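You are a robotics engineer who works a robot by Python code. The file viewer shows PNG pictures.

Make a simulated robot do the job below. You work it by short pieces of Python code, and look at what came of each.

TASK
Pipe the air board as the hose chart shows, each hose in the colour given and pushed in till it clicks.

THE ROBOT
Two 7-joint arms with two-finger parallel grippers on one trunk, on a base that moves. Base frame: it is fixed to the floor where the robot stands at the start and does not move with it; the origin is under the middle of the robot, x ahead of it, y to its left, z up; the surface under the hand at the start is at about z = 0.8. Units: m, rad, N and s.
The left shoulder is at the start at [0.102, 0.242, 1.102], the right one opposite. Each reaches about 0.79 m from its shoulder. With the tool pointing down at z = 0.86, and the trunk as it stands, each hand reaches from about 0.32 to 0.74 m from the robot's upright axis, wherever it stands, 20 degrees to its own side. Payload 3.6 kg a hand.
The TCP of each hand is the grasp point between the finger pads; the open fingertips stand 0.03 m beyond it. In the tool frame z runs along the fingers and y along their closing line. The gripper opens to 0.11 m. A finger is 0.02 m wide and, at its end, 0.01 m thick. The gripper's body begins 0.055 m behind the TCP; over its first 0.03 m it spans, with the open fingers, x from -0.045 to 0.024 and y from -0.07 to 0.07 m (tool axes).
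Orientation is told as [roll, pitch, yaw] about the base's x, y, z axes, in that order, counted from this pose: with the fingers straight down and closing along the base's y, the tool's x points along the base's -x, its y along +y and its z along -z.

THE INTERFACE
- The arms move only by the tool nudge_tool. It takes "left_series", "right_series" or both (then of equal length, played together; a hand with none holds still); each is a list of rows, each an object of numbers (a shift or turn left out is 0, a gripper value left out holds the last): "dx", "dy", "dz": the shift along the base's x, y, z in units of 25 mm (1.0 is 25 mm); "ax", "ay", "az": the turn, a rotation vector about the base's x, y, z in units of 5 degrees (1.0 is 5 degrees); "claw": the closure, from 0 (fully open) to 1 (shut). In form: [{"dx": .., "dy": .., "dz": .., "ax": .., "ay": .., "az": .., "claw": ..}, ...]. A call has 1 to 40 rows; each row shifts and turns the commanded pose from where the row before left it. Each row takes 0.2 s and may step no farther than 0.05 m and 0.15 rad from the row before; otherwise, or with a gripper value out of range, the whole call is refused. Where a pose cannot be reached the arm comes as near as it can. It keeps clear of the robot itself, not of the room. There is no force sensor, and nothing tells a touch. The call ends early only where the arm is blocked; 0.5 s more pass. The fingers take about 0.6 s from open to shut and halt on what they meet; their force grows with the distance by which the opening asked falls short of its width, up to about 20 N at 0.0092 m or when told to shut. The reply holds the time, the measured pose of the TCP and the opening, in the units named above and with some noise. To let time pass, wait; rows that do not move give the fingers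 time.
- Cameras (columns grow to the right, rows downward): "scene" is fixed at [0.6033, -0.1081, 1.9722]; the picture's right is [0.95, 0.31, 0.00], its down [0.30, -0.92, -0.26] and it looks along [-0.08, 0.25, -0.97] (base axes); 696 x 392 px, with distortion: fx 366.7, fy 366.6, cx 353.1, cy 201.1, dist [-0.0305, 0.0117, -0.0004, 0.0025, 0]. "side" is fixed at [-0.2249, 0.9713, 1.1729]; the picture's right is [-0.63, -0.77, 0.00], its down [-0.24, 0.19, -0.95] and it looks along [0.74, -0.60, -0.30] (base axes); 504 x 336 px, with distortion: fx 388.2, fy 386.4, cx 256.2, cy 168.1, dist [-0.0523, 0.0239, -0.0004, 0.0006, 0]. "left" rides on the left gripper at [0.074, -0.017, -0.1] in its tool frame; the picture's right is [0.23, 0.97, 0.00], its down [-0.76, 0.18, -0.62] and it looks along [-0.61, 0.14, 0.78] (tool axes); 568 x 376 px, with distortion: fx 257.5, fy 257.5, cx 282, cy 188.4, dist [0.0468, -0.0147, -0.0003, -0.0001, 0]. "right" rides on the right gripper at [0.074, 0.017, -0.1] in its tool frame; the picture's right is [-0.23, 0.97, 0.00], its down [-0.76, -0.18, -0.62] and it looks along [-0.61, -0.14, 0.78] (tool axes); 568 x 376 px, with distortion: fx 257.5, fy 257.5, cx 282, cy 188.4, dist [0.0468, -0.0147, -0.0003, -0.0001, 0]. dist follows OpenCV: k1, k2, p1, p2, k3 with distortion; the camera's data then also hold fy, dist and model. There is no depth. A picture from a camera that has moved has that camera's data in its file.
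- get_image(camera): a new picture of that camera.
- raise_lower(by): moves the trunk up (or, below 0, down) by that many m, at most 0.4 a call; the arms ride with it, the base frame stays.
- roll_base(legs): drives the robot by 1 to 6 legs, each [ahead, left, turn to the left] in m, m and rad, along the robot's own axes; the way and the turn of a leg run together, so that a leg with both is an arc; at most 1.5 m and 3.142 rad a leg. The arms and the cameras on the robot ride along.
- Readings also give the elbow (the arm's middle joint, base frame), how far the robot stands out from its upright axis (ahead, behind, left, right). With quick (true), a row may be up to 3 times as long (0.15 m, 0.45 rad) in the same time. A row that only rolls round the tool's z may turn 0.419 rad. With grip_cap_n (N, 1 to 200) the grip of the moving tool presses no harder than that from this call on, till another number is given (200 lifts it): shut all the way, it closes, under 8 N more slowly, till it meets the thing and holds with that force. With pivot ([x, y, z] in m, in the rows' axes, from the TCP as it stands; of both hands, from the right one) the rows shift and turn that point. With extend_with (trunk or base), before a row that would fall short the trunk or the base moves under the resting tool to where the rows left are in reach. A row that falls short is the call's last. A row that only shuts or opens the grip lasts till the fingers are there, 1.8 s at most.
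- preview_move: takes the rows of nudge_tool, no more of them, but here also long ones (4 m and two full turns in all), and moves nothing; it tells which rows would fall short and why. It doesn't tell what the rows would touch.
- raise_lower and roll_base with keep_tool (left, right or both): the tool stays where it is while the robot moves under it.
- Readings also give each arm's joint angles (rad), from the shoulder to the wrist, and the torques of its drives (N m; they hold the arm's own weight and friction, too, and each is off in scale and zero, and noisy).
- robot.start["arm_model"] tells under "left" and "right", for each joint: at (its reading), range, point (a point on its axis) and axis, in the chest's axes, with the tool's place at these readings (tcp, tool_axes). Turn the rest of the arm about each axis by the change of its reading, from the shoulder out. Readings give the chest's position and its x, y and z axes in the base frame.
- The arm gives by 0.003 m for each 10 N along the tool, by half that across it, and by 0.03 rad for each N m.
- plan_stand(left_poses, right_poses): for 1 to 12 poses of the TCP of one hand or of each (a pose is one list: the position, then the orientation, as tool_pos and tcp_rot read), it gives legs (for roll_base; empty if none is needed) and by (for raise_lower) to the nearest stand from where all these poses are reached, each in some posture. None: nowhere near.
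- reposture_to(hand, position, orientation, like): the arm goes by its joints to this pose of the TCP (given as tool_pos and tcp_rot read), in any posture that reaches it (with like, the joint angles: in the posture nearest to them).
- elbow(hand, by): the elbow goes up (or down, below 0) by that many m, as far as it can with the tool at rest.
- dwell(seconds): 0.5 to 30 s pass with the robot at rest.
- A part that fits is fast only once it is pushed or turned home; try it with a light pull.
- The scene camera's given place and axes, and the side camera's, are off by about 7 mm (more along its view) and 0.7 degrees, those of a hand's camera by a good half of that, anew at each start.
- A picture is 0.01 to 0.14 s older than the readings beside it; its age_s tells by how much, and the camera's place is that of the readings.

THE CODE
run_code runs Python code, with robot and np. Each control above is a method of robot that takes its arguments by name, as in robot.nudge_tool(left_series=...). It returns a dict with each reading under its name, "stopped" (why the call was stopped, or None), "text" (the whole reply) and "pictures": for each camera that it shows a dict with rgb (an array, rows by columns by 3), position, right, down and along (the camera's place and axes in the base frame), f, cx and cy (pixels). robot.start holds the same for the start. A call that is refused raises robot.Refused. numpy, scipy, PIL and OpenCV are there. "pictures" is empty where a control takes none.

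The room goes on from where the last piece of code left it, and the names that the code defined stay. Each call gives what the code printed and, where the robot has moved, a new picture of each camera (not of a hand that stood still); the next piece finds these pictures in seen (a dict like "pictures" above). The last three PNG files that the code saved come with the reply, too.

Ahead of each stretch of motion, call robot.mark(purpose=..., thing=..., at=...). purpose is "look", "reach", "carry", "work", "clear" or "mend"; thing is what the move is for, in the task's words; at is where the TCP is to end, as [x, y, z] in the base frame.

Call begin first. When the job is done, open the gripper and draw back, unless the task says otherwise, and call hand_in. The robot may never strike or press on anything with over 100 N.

Request:
begin()

```text
The code runs in /workdir/runs/start0.
t: 0.0
left_tool_pos: [0.4234, 0.3393, 1.0777]
left_tcp_rot: [-0.001, -0.001, 0.0]
left_grip_width: 0.1098
left_joint angles: [2.29, 1.211, -1.583, 2.002, 2.861, -2.435, 1.784]
left_joint torques: [9.94, -3.99, 5.97, -1.27, 0.07, 0.03, -0.02]
left_elbow: [0.2251, 0.5219, 1.1669]
right_tool_pos: [0.4123, -0.0223, 1.1029]
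right_tcp_rot: [0.001, 0.0, 0.001]
right_grip_width: 0.1099
right_joint angles: [2.382, 0.304, -1.599, 1.78, -1.635, 1.951, -2.302]
right_joint torques: [11.7, 2.49, 4.8, -3.11, -0.08, 0.18, -0.03]
right_elbow: [0.3594, -0.3061, 1.267]
trunk travel left (down, up): [-0.219, 0.544]
robot x, y, heading: [-0.0005, 0.0043, 0.001]
stands out: [0.477, 0.275, 0.59, 0.359]
chest position: [0.0838, 0.0004, 1.1065]
chest axes: [[0.9732, 0.0, -0.23], [0.0, 1.0, -0.0002], [0.23, 0.0002, 0.9732]]
at 0 s; pictures: scene, right, left, side
```

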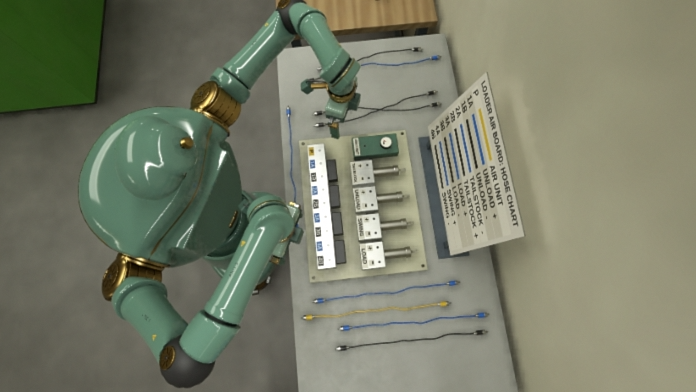

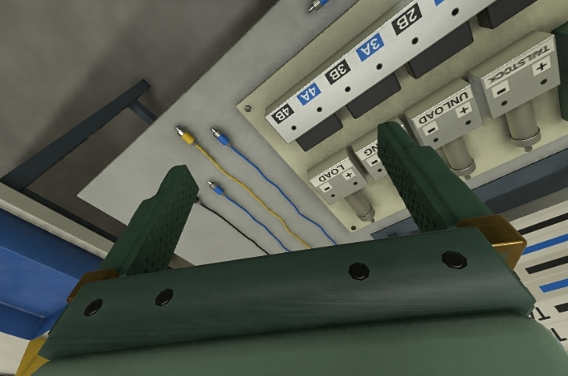

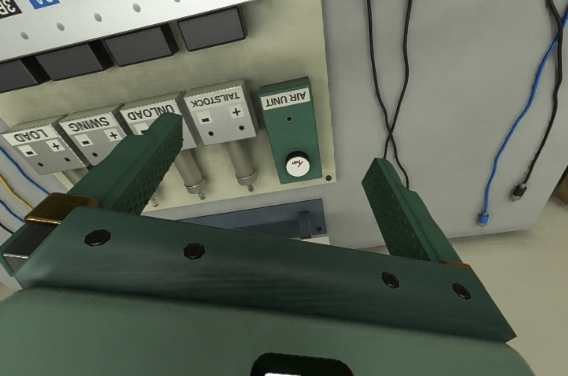

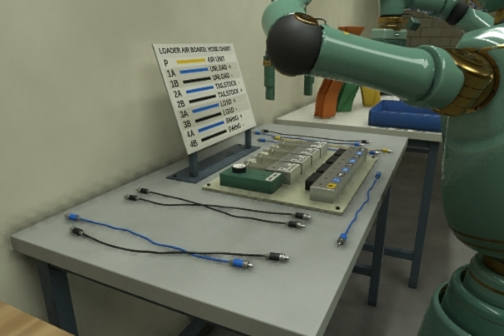

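```python
from PIL import Image
import cv2, json
P=robot.start['pictures']
for k,v in P.items():
    print(k,{a:(b if a!='rgb' else b.shape) for a,b in v.items()})
def up(img,box,s,name):
    x0,y0,x1,y1=box
    im=Image.fromarray(img[y0:y1,x0:x1]).resize((int((x1-x0)*s),int((y1-y0)*s)),Image.BICUBIC); im.save(name)
up(P['scene']['rgb'],(270,20,540,380),4,'a.png')
up(P['side']['rgb'],(130,30,290,190),7,'b.png')
up(P['scene']['rgb'],(400,60,540,270),6,'c.png')
print(robot.start['arm_model'])
print(robot.start.keys())
```

```text
scene {'position': array([ 0.6033, -0.1081,  1.9722]), 'right': array([0.9496, 0.3135, 0.    ]), 'down': array([ 0.3026, -0.9165, -0.2615]), 'along': array([-0.082 ,  0.2483, -0.9652]), 'f': 366.7, 'cx': 353.1, 'cy': 201.1, 'fy': 366.6, 'dist': array([-0.0305,  0.0117, -0.0004,  0.0025,  0.    ]), 'model': 'radial', 'age_s': 0.034, 'rgb': (392, 696, 3)}
right {'position': array([ 0.3377, -0.0058,  1.2011]), 'right': array([0.2271, 0.9739, 0.0011]), 'down': array([ 0.7623, -0.1785,  0.6221]), 'along': array([ 0.6061, -0.1404, -0.7829]), 'f': 257.5, 'cx': 282.0, 'cy': 188.4, 'fy': 257.5, 'dist': array([ 0.0468, -0.0147, -0.0003, -0.0001,  0.    ]), 'model': 'radial', 'age_s': 0.043, 'rgb': (376, 568, 3)}
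left {'position': array([0.3486, 0.3242, 1.1772]), 'right': array([-0.2268,  0.9739, -0.0011]), 'down': array([0.7618, 0.1782, 0.6229]), 'along': array([ 0.6068,  0.1404, -0.7823]), 'f': 257.5, 'cx': 282.0, 'cy': 188.4, 'fy': 257.5, 'dist': array([ 0.0468, -0.0147, -0.0003, -0.0001,  0.    ]), 'model': 'radial', 'age_s': 0.027, 'rgb': (376, 568, 3)}
side {'position': array([-0.2249,  0.9713,  1.1729]), 'right': array([-0.634 , -0.7734,  0.    ]), 'down': array([-0.2354,  0.193 , -0.9526]), 'along': array([ 0.7367, -0.6039, -0.3044]), 'f': 388.2, 'cx': 256.2, 'cy': 168.1, 'fy': 386.4, 'dist': array([-0.0523,  0.0239, -0.0004,  0.0006,  0.    ]), 'model': 'radial', 'age_s': 0.032, 'rgb': (336, 504, 3)}
{'left': {'at': [2.28987, 1.21178, -1.58249, 2.00119, 2.8599, -2.43491, 1.7832], 'range': [[-1.15192, 2.96706], [-0.40143, 2.56563], [-2.56563, 2.56563], [0.03491, 2.51327], [-2.86234, 2.86234], [-2.86234, 2.86234], [-3.00197, 3.00197]], 'point': [[0.0193, 0.1735, 0.0002], [0.0193, 0.2415, 0.0002], [0.044, 0.3292, 0.0219], [0.1225, 0.5234, 0.0902], [0.1876, 0.4785, 0.1458], [0.2927, 0.3395, 0.2351], [0.3054, 0.3395, 0.1816]], 'axis': [[0.0, -1.0, -0.0002], [-0.6591, -0.0001, 0.7521], [-0.2642, -0.9362, -0.2317], [0.6509, 0.0042, -0.7592], [-0.5366, 0.7099, -0.4561], [-0.9391, 0.1821, 0.2916], [-0.2304, 0.0001, 0.9731]], 'slides': [False, False, False, False, False, False, False], 'tcp': [0.3365, 0.3394, 0.0502], 'tool_axes': [[-0.9731, -0.0006, -0.2304], [-0.0006, 1.0, -0.0003], [0.2304, -0.0001, -0.9731]]}, 'right': {'at': [2.38185, 0.30369, -1.59942, 1.77954, -1.63572, 1.95145, -2.30209], 'range': [[-1.15192, 2.96706], [-0.40143, 2.56563], [-2.56563, 2.56563], [0.03491, 2.51327], [-2.86234, 2.86234], [-2.86234, 2.86234], [-3.00197, 3.00197]], 'point': [[0.0193, -0.1739, 0.0001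], [0.0193, -0.2419, 0.0001], [0.0808, -0.2699, 0.0649], [0.2309, -0.3074, 0.2218], [0.2588, -0.2185, 0.2473], [0.2756, -0.0236, 0.257], [0.2882, -0.0236, 0.2035]], 'axis': [[0.0, -1.0, -0.0002], [0.7254, 0.0001, -0.6883], [0.6568, -0.2992, 0.6922], [-0.7192, 0.0272, 0.6943], [0.0855, 0.9951, 0.0496], [-0.5127, 0.5783, -0.6346], [0.2295, 0.0002, -0.9733]], 'slides': [False, False, False, False, False, False, False], 'tcp': [0.3192, -0.0235, 0.0721], 'tool_axes': [[-0.9733, -0.0002, -0.2295], [-0.0003, 1.0, 0.0002], [0.2295, 0.0002, -0.9733]]}}
dict_keys(['stopped', 'text', 't', 'left_tool_pos', 'left_tcp_rot', 'left_grip_width', 'left_joint angles', 'left_joint torques', 'left_elbow', 'right_tool_pos', 'right_tcp_rot', 'right_grip_width', 'right_joint angles', 'right_joint torques', 'right_elbow', 'trunk travel left (down, up)', 'robot x, y, heading', 'stands out', 'chest position', 'chest axes', 'pictures', 'arm_model'])
at 0 s; pictures: a.png, b.png, c.png
```

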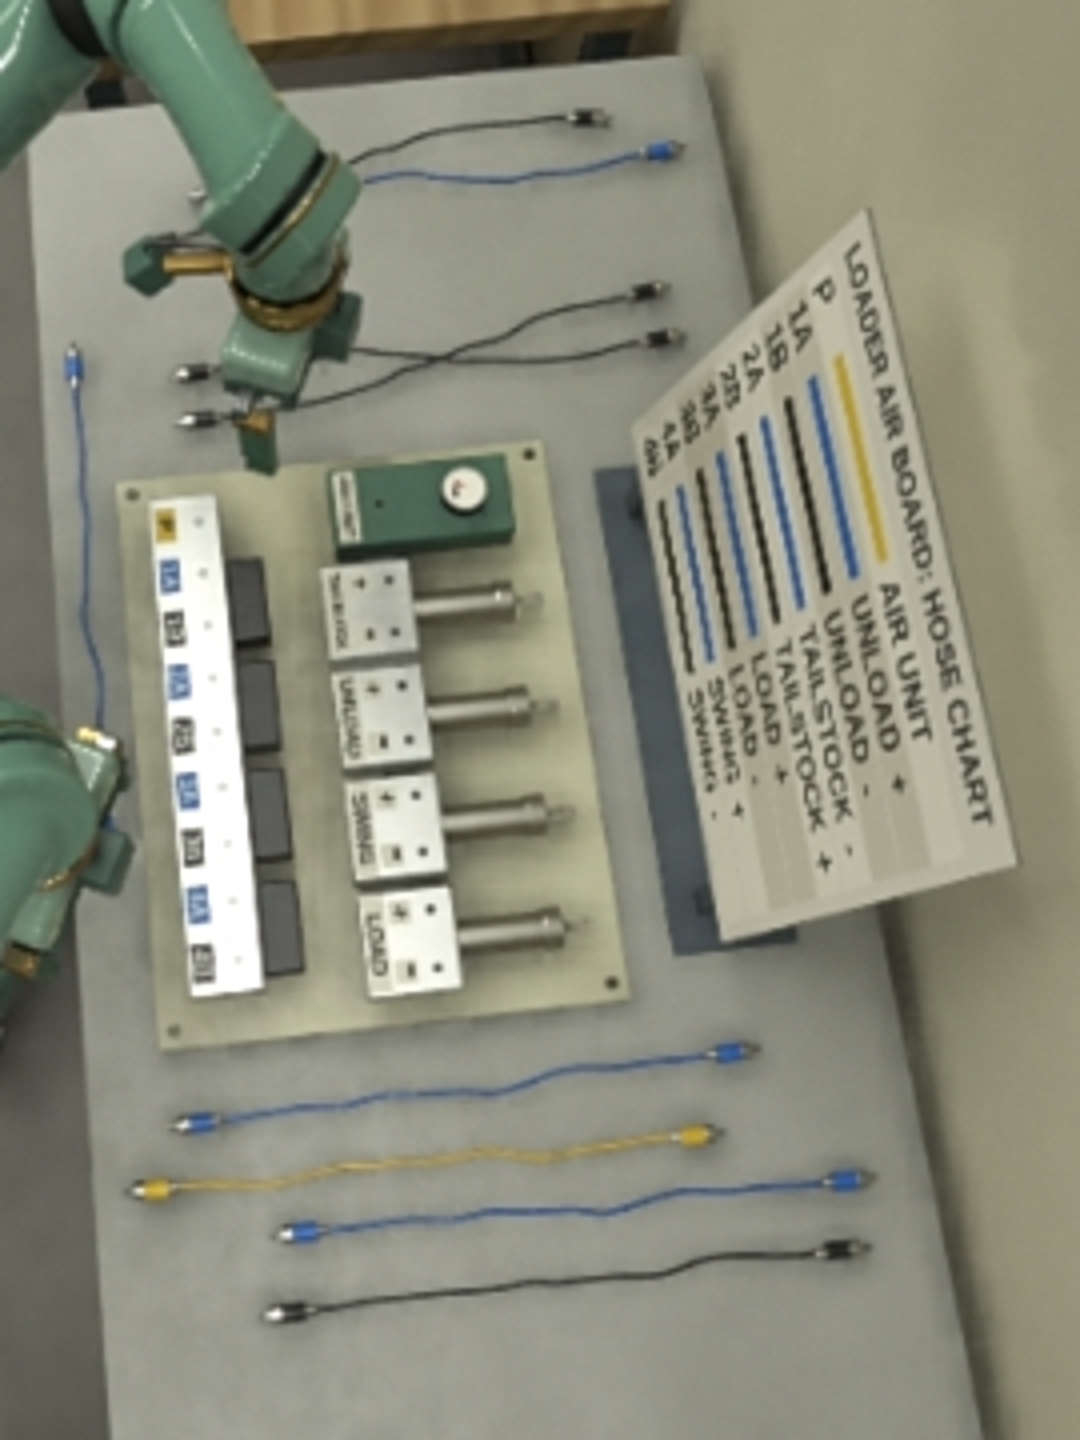

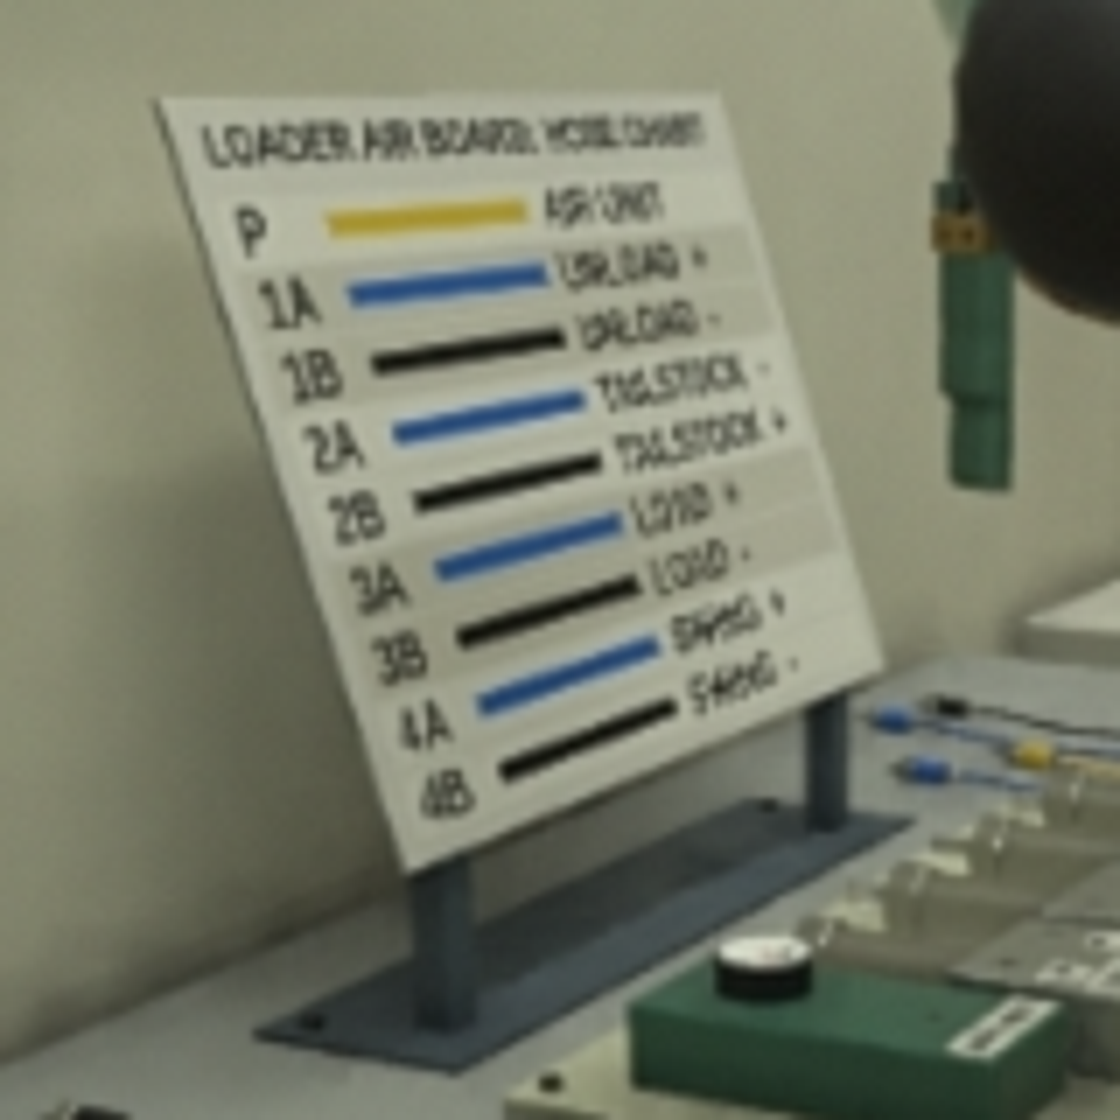

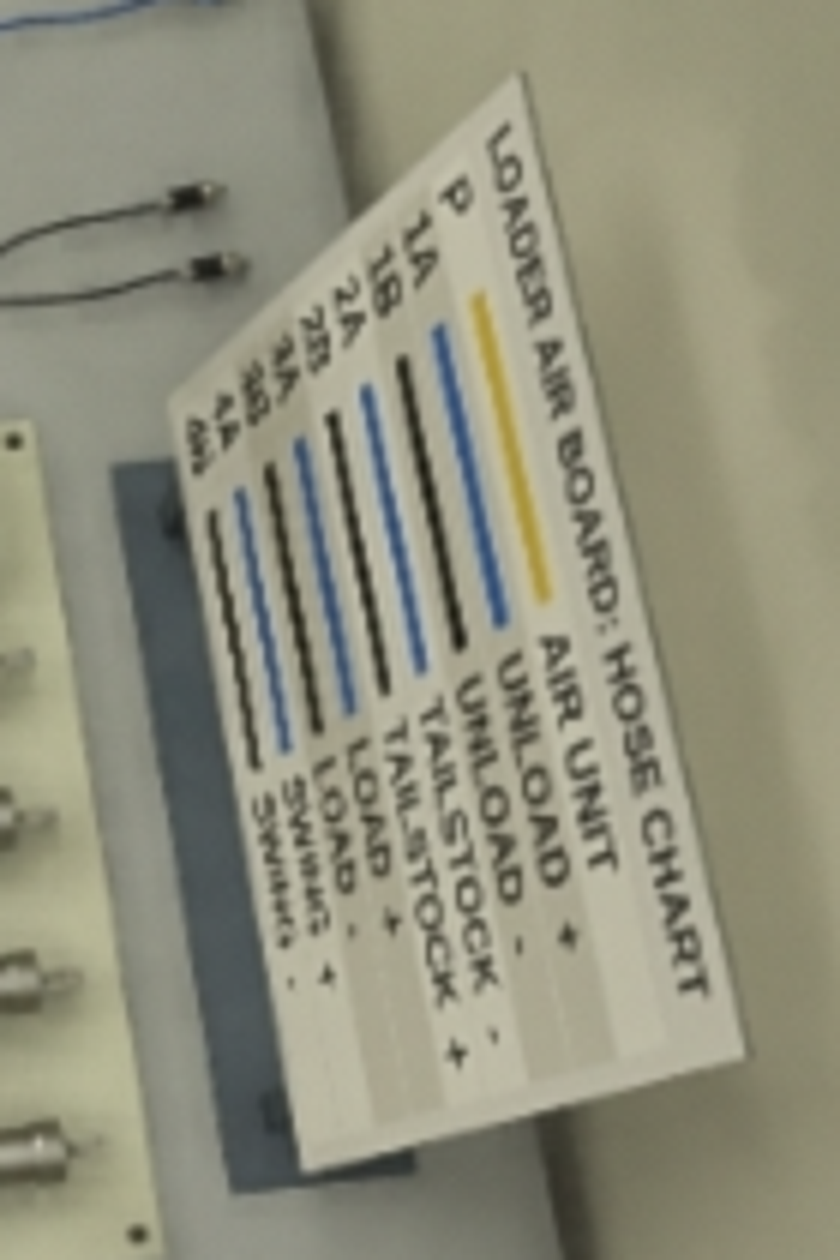

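```python
import time
def grab(cam,n=6):
    ims=[]
    for i in range(n):
        r=robot.get_image(camera=cam)
        p=r['pictures'][cam]; ims.append(p['rgb'].astype(np.float32))
    p=dict(p); p['rgbf']=np.mean(ims,0); p['rgb']=np.clip(p['rgbf']+.5,0,255).astype(np.uint8)
    return p
S0={c:grab(c,8) for c in ['scene','side','left','right']}
def up(img,box,s,name=None):
    x0,y0,x1,y1=box
    im=Image.fromarray(img[y0:y1,x0:x1]).resize((int((x1-x0)*s),int((y1-y0)*s)),Image.BICUBIC)
    if name: im.save(name)
    return im
up(S0['side']['rgb'],(180,110,400,290),6,'a.png')
up(S0['left']['rgb'],(0,0,568,260),2.8,'b.png')
up(S0['right']['rgb'],(160,0,568,260),3.8,'c.png')
print(S0['left'].keys())
```

```text
dict_keys(['position', 'right', 'down', 'along', 'f', 'cx', 'cy', 'fy', 'dist', 'model', 'age_s', 'rgb', 'rgbf'])
at 0 s; pictures: a.png, b.png, c.png
```

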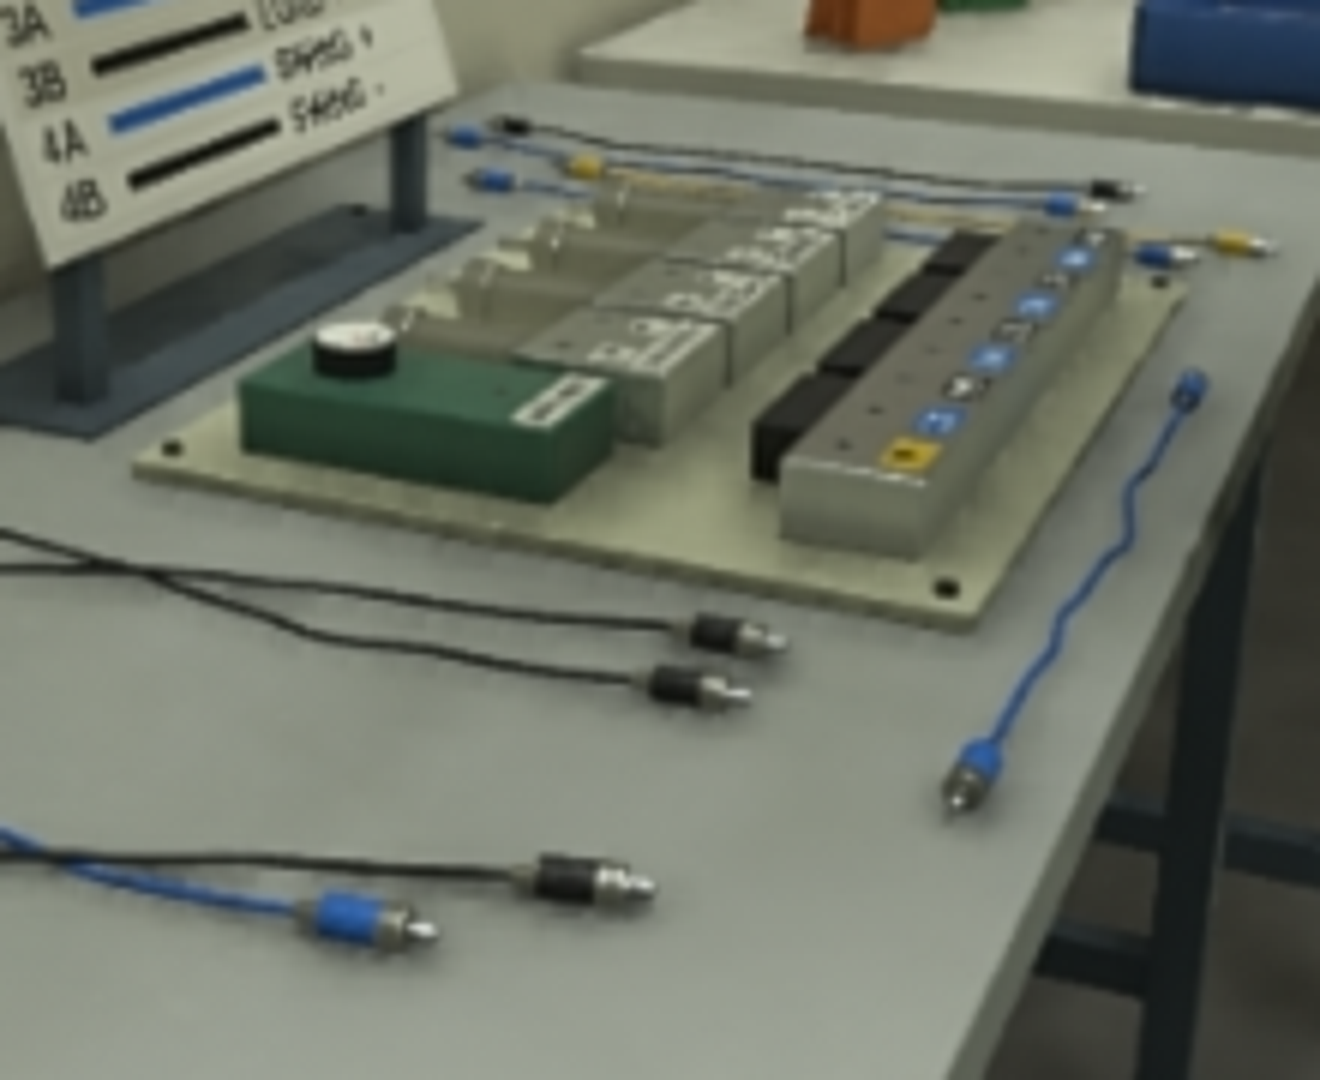

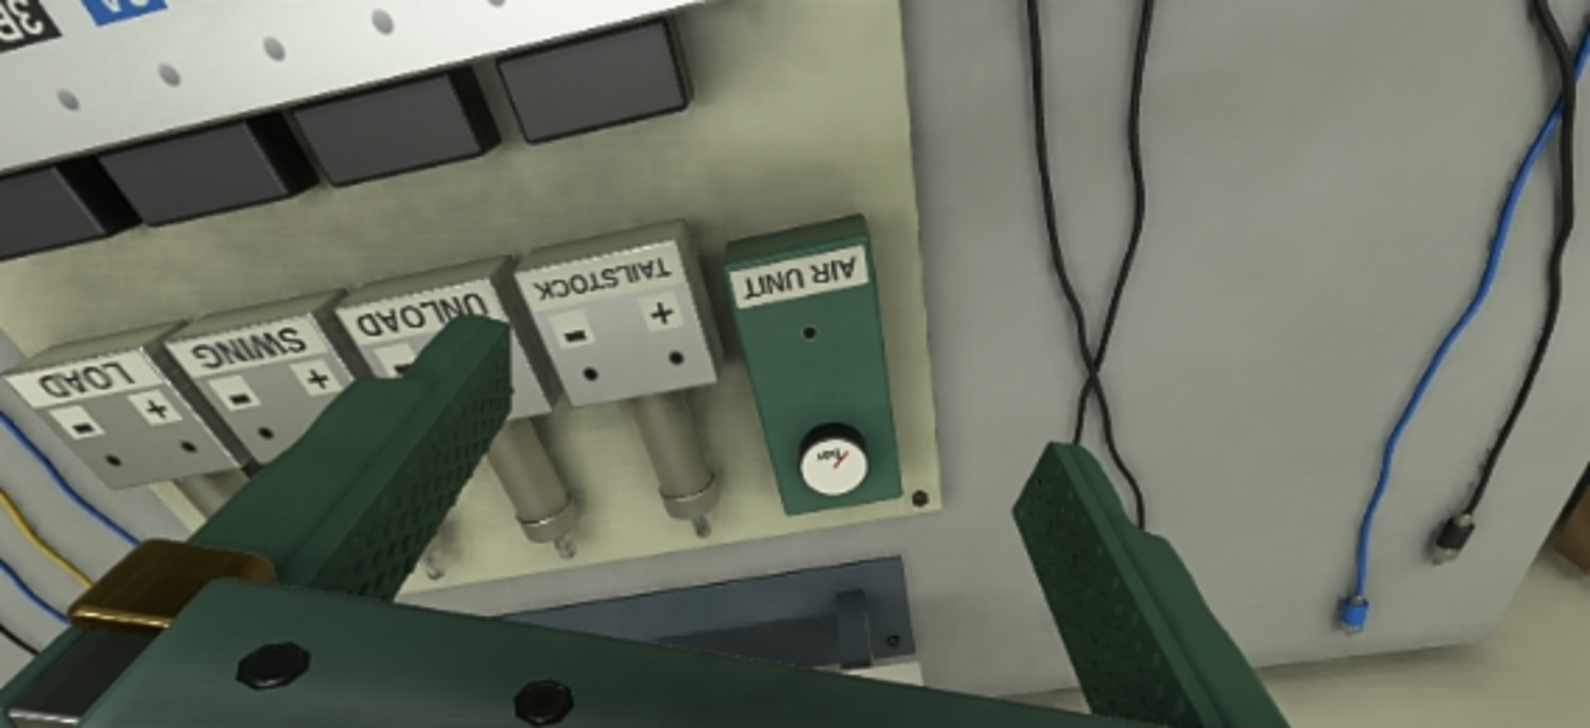

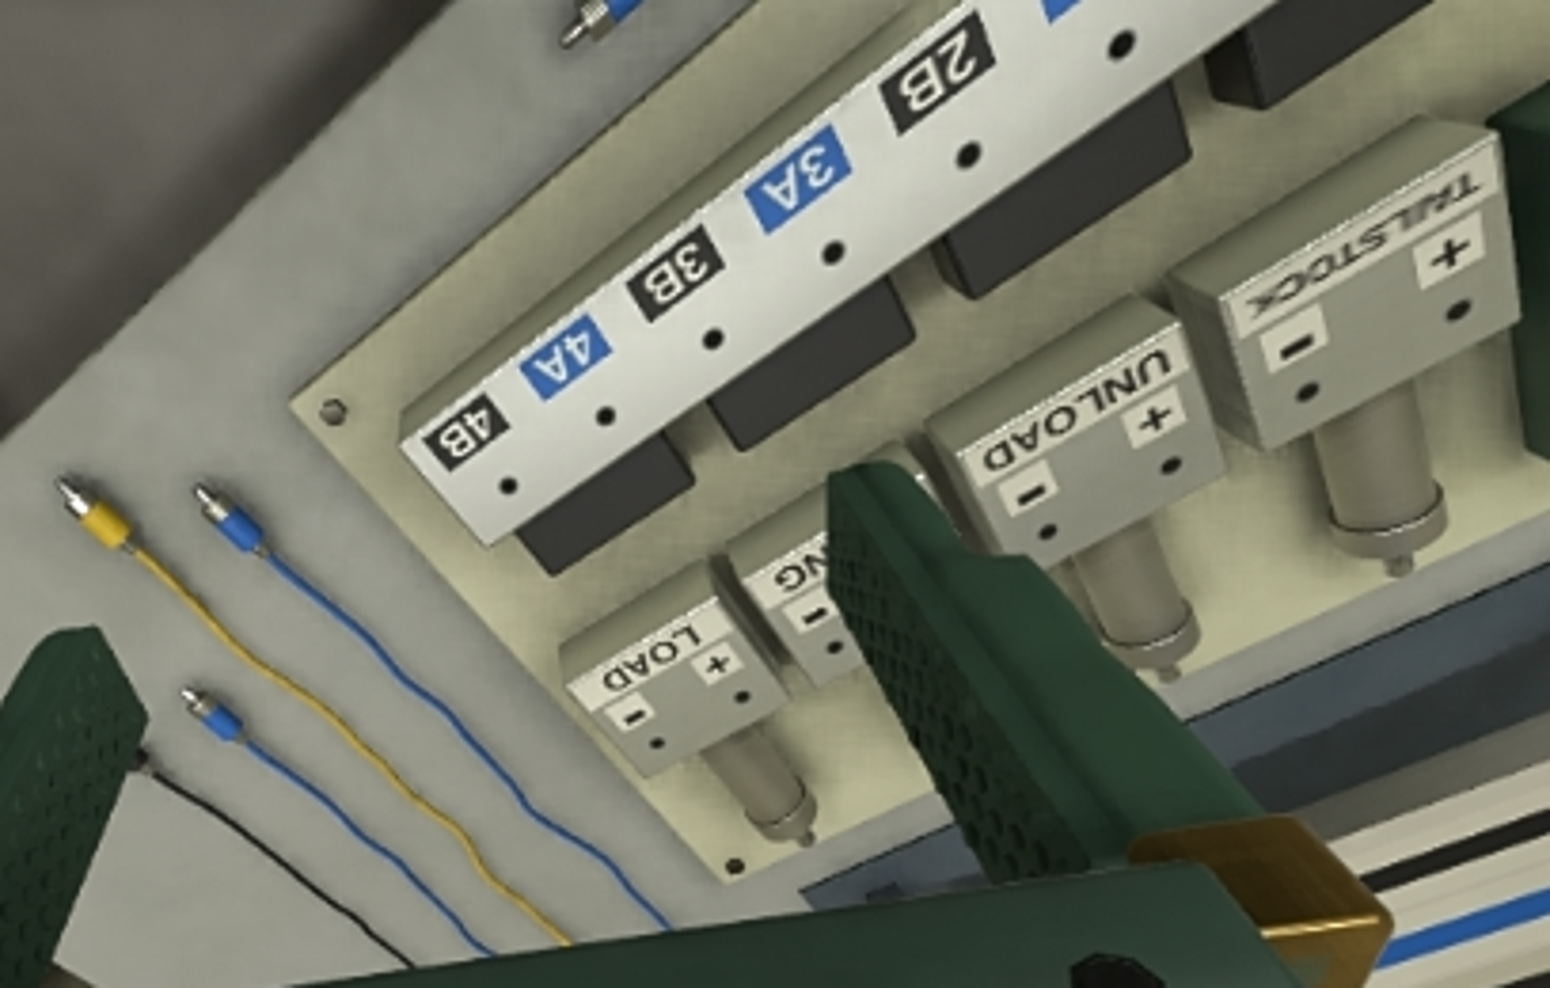

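```python
from scipy.spatial.transform import Rotation as Rot
from scipy.optimize import least_squares
np.set_printoptions(precision=4,suppress=True,linewidth=160)
def Rc(p): 
    R=np.array([p['right'],p['down'],p['along']]).T
    u,_,vt=np.linalg.svd(R); return u@vt
def proj(p,X,R=None,c=None):
    R=Rc(p) if R is None else R; c=p['position'] if c is None else c
    X=np.atleast_2d(X); Y=(X-c)@R
    x=Y[:,0]/Y[:,2]; y=Y[:,1]/Y[:,2]; k1,k2,p1,p2,k3=p['dist']; r2=x*x+y*y
    d=1+k1*r2+k2*r2*r2+k3*r2**3
    xd=x*d+2*p1*x*y+p2*(r2+2*x*x); yd=y*d+p1*(r2+2*y*y)+2*p2*x*y
    return np.c_[p['f']*xd+p['cx'],p['fy']*yd+p['cy']]
def ray(p,uv,R=None):
    R=Rc(p) if R is None else R
    K=np.array([[p['f'],0,p['cx']],[0,p['fy'],p['cy']],[0,0,1]])
    n=cv2.undistortPointsIter(np.array(uv,float).reshape(-1,1,2),K,np.array(p['dist'],float),None,None,(3,50,1e-10)).reshape(-1,2)
    d=np.c_[n,np.ones(len(n))]@R.T
    return d/np.linalg.norm(d,axis=1)[:,None]
def onz(p,uv,z):
    d=ray(p,uv); t=(z-p['position'][2])/d[:,2]; return p['position']+d*t[:,None]
def blob(p,uv,r=4,sign=1):
    g=p['rgbf'].mean(2); u,v=uv
    for it in range(3):
        x0=int(round(u))-r;y0=int(round(v))-r
        if x0<0 or y0<0 or x0+2*r+1>g.shape[1] or y0+2*r+1>g.shape[0]: return None
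        w=g[y0:y0+2*r+1,x0:x0+2*r+1]
        yy,xx=np.mgrid[y0:y0+2*r+1,x0:x0+2*r+1]
        rr=np.hypot(xx-u,yy-v)
        bg=np.median(w[rr>r-1]); a=sign*(bg-w); a[rr>r]=0
        a=np.clip(a-0.25*a.max(),0,None)
        if a.sum()<=0: return None
        u=(a*xx).sum()/a.sum(); v=(a*yy).sum()/a.sum()
    return np.array([u,v])
def fromcrop(xy,off,s): return np.array(off)+(np.array(xy,float)+.5)/s-.5
ob={'scene':{},'left':{},'right':{},'side':{}}
sc=dict(P=(199,521),**{'1A':(203,573),'1B':(208,625),'2A':(213,679),'2B':(218,733),'3A':(223,787),'3B':(228,844),'4A':(233,901),'4B':(238,959),'AIR':(380,503),'T+':(389,580),'T-':(395,632),'U+':(402,686),'U-':(409,740),'S+':(416,795),'S-':(423,851),'L+':(430,909),'L-':(438,967),'s1':(133,495),'s2':(529,454),'s3':(612,983),'s4':(174,1030)})
for k,v in sc.items(): ob['scene'][k]=blob(S0['scene'],fromcrop(v,(270,20),4),3 if k[0]=='s' else 2)
lf={'3A':(169,73),'3B':(68,99),'2B':(274,48),'2A':(383,21),'AIR':(809,332),'T+':(676,357),'T-':(590,373),'S-':(265,433),'L+':(189,446),'L-':(113,460),'s2':(920,498)}
# names along the manifold are provisional, checked below
for k,v in lf.items(): ob['left'][k]=blob(S0['left'],fromcrop(v,(0,0),2.8),6 if k[0] in '1234' else 4)
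rt={'4B':(508,485),'4A':(606,415),'3B':(713,338),'3A':(833,252),'2B':(968,154),'2A':(1122,44),'T+':(1458,309),'T-':(1307,391),'U+':(1171,465),'U-':(1047,531),'S-':(835,647),'L+':(742,696),'L-':(657,743),'s3':(735,866),'s4':(333,411)}
for k,v in rt.items(): ob['right'][k]=blob(S0['right'],fromcrop(v,(160,0),3.8),5 if k[0] in '1234s' else 4)
sd={'s1':(946,588),'s2':(172,447),'s4':(1160,282),'P':(843,444),'1A':(875,410),'AIR':(501,389),'T+':(563,345)}
for k,v in sd.items(): ob['side'][k]=blob(S0['side'],fromcrop(v,(180,110),6),3)
def tri(obs):
    A=np.zeros((3,3));b=np.zeros(3)
    for p,uv in obs:
        d=ray(p,uv)[0]; M=np.eye(3)-np.outer(d,d); A+=M; b+=M@p['position']
    return np.linalg.solve(A,b)
for k in sc:
    o=[(S0[c],ob[c][k]) for c in ob if ob[c].get(k) is not None]
    print(k,[c for c in ob if ob[c].get(k) is not None], tri(o) if len(o)>1 else '', onz(S0['scene'],ob['scene'][k],0.845)[0])
for k in lf: print(k,onz(S0['left'],ob['left'][k],0.845))
for k in rt: print(k,onz(S0['right'],ob['right'][k],0.845))
```

```text
P ['scene', 'side'] [0.3479 0.3078 0.8581] [0.3459 0.3136 0.845 ]
1A ['scene', 'side'] [0.3667 0.2667 0.8584] [0.3646 0.2718 0.845 ]
1B ['scene']  [0.3832 0.2307 0.845 ]
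2A ['scene', 'left', 'right'] [0.4068 0.1825 0.8468] [0.402  0.1892 0.845 ]
2B ['scene', 'left', 'right'] [0.425  0.1418 0.8477] [0.42   0.1484 0.845 ]
3A ['scene', 'left', 'right'] [0.4439 0.101  0.8476] [0.4397 0.1071 0.845 ]
3B ['scene', 'left', 'right'] [0.4623 0.0603 0.848 ] [0.4583 0.0657 0.845 ]
4A ['scene', 'right'] [0.4783 0.0175 0.8651] [0.4766 0.0247 0.845 ]
4B ['scene', 'right'] [ 0.4968 -0.022   0.8643] [ 0.4959 -0.0165  0.845 ]
AIR ['scene', 'left', 'side'] [0.4832 0.3671 0.8566] [0.4829 0.3754 0.845 ]
T+ ['scene', 'left', 'right', 'side'] [0.5151 0.3066 0.8465] [0.5108 0.3137 0.845 ]
T- ['scene', 'left', 'right'] [0.5328 0.2649 0.8471] [0.5297 0.2725 0.845 ]
U+ ['scene', 'right'] [0.5517 0.2238 0.8484] [0.5485 0.2313 0.845 ]
U- ['scene', 'right'] [0.5697 0.1822 0.8503] [0.5673 0.1899 0.845 ]
S+ ['scene']  [0.5861 0.1485 0.845 ]
S- ['scene', 'left', 'right'] [0.6067 0.1017 0.8478] [0.6049 0.1075 0.845 ]
L+ ['scene', 'left', 'right'] [0.6251 0.0612 0.8477] [0.6238 0.0665 0.845 ]
L- ['scene', 'left', 'right'] [0.6434 0.0206 0.8479] [0.6423 0.0252 0.845 ]
s1 ['scene', 'side'] [0.2785 0.3257 0.8245] [0.2854 0.3187 0.845 ]
s2 ['scene', 'left', 'side'] [0.5874 0.4645 0.8229] [0.5886 0.4574 0.845 ]
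s3 ['scene', 'right'] [0.7756 0.0549 0.8173] [0.7715 0.0559 0.845 ]
s4 ['scene', 'right', 'side'] [ 0.4661 -0.0837  0.8361] [ 0.4673 -0.0826  0.845 ]
3A [[0.4442 0.1011 0.845 ]]
3B [[0.4627 0.0607 0.845 ]]
2B [[0.4256 0.1415 0.845 ]]
2A [[0.407  0.1819 0.845 ]]
AIR [[0.4864 0.3652 0.845 ]]
T+ [[0.5141 0.3043 0.845 ]]
T- [[0.5327 0.2638 0.845 ]]
S- [[0.6067 0.1017 0.845 ]]
L+ [[0.625  0.0614 0.845 ]]
L- [[0.6435 0.0211 0.845 ]]
s2 [[0.5681 0.4504 0.845 ]]
4B [[ 0.5047 -0.027   0.845 ]]
4A [[0.4859 0.0137 0.845 ]]
3B [[0.4671 0.0543 0.845 ]]
3A [[0.4484 0.0951 0.845 ]]
2B [[0.4295 0.1358 0.845 ]]
2A [[0.4107 0.1766 0.845 ]]
T+ [[0.5181 0.3005 0.845 ]]
T- [[0.5369 0.2597 0.845 ]]
U+ [[0.5556 0.2189 0.845 ]]
U- [[0.5743 0.1782 0.845 ]]
S- [[0.612  0.0967 0.845 ]]
L+ [[0.6304 0.056  0.845 ]]
L- [[0.6493 0.0154 0.845 ]]
s3 [[0.7432 0.046  0.845 ]]
s4 [[ 0.4618 -0.0838  0.845 ]]
at 0 s; pictures: none, as the robot has not moved
```

```python
th=np.radians(24.6)
def toT(X):
    X=np.atleast_2d(X); c,s=np.cos(th),np.sin(th); return np.c_[X[:,0]*c+X[:,1]*s,-X[:,0]*s+X[:,1]*c,X[:,2]]
def toB(X):
    X=np.atleast_2d(X); c,s=np.cos(th),np.sin(th); return np.c_[X[:,0]*c-X[:,1]*s,X[:,0]*s+X[:,1]*c,X[:,2]]
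for k in sc: print(k,toT(onz(S0['scene'],ob['scene'][k],0.846))[0])
pl={'R1n':(199,1122),'R1f':(731,1051),'R2n':(154,1189),'R2f':(694,1135),'R3n':(299,1232),'R3f':(846,1180),'R4n':(290,1312),'R4f':(838,1249),'L1n':(199,420),'L2n':(198,373),'L1f':(645,292),'L2f':(659,338),'L3f':(660,151),'L4f':(584,118),'Fl':(73,368)}
for k,v in pl.items(): print(k,toT(onz(S0['scene'],fromcrop(v,(270,20),4),0.808))[0])
for v in [(28,125),(55,570),(110,1430),(695,58),(985,1430),(596,470),(675,953),(795,942)]: print('edge',v,toT(onz(S0['scene'],fromcrop(v,(270,20),4),0.80))[0])
# chart corners
for a,b in [((866,210),(158,98)),((1018,864),(722,93)),((632,425),(410,870)),((722,940),(885,668))]:
    print('chart',toT(tri([(S0['scene'],fromcrop(a,(270,20),4)),(S0['side'],fromcrop(b,(130,30),7))])))
for k,a,b in [('L1n',(199,420),(715,634)),('L2n',(198,373),(675,686)),('Fl',(73,368),(978,762)),('R2n',(154,1189),(1232,243)),('R2f',(694,1135),(586,167))]:
    print(k,toT(tri([(S0['scene'],fromcrop(a,(270,20),4)),(S0['side'],fromcrop(b,(180,110),6))])))
for k,b in [('L4n',(565,878)),('L3n',(348,918)),('Fr',(1190,385))]: print(k,toT(onz(S0['side'],fromcrop(b,(180,110),6),0.815)))
for k,a,b in [('R2n',(154,1189),(106,525)),('R1n',(199,1122),(240,531)),('R3n',(299,1232),(224,725))]:
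    print(k,toT(tri([(S0['scene'],fromcrop(a,(270,20),4)),(S0['right'],fromcrop(b,(160,0),3.8))])))
up(S0['right']['rgb'],(165,115,245,205),14,'a.png')
up(S0['side']['rgb'],(60,170,330,290),6,'b.png')
up(S0['side']['rgb'],(280,150,504,336),5,'c.png')
```

```text
P [0.4451 0.1407 0.846 ]
1A [0.4448 0.095  0.846 ]
1B [0.4445 0.0499 0.846 ]
2A [0.4443 0.0043 0.846 ]
2B [ 0.4437 -0.0402  0.846 ]
3A [ 0.4444 -0.0859  0.846 ]
3B [ 0.4441 -0.1312  0.846 ]
4A [ 0.4437 -0.1761  0.846 ]
4B [ 0.4441 -0.2215  0.846 ]
AIR [0.5953 0.1398 0.846 ]
T+ [0.595  0.0722 0.846 ]
T- [0.595 0.027 0.846]
U+ [ 0.595  -0.0183  0.846 ]
U- [ 0.5948 -0.0637  0.846 ]
S+ [ 0.5947 -0.1091  0.846 ]
S- [ 0.5947 -0.1542  0.846 ]
L+ [ 0.5948 -0.1993  0.846 ]
L- [ 0.5944 -0.2445  0.846 ]
s1 [0.3922 0.1705 0.846 ]
s2 [0.7254 0.1704 0.846 ]
s3 [ 0.7246 -0.2705  0.846 ]
s4 [ 0.3906 -0.2697  0.846 ]
R1n [ 0.4003 -0.338   0.808 ]
R1f [ 0.8159 -0.3303  0.808 ]
R2n [ 0.3618 -0.3836  0.808 ]
R2f [ 0.7765 -0.3894  0.808 ]
R3n [ 0.4682 -0.4265  0.808 ]
R3f [ 0.8859 -0.4353  0.808 ]
R4n [ 0.4554 -0.4823  0.808 ]
R4f [ 0.8701 -0.4839  0.808 ]
L1n [0.4516 0.2522 0.808 ]
L2n [0.4545 0.2978 0.808 ]
L1f [0.8595 0.3339 0.808 ]
L2f [0.8641 0.287  0.808 ]
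L3f [0.898  0.4782 0.808 ]
L4f [0.8337 0.5213 0.808 ]
Fl [0.345  0.3153 0.808 ]
edge (28, 125) [0.3169 0.5787 0.8   ]
edge (55, 570) [0.3167 0.1297 0.8   ]
edge (110, 1430) [ 0.3142 -0.5509  0.8   ]
edge (695, 58) [0.9514 0.5824 0.8   ]
edge (985, 1430) [ 0.9559 -0.6225  0.8   ]
edge (596, 470) [0.7904 0.1703 0.8   ]
edge (675, 953) [ 0.7874 -0.2498  0.8   ]
edge (795, 942) [ 0.8841 -0.2519  0.8   ]
chart [[0.8948 0.1609 1.1772]]
chart [[ 0.8916 -0.2548  1.1803]]
chart [[0.8009 0.1631 0.8955]]
chart [[ 0.8005 -0.2522  0.8979]]
L1n [[0.4532 0.2464 0.8199]]
L2n [[0.4539 0.2912 0.8191]]
Fl [[0.3452 0.3069 0.822 ]]
R2n [[ 0.3658 -0.3828  0.8252]]
R2f [[ 0.7739 -0.3882  0.8263]]
L4n [[0.4381 0.4186 0.815 ]]
L3n [[0.4851 0.4663 0.815 ]]
Fr [[ 0.3499 -0.136   0.815 ]]
R2n [[ 0.3652 -0.3826  0.829 ]]
R1n [[ 0.4018 -0.3386  0.8309]]
R3n [[ 0.47   -0.4243  0.8275]]
at 0 s; pictures: a.png, b.png, c.png
```

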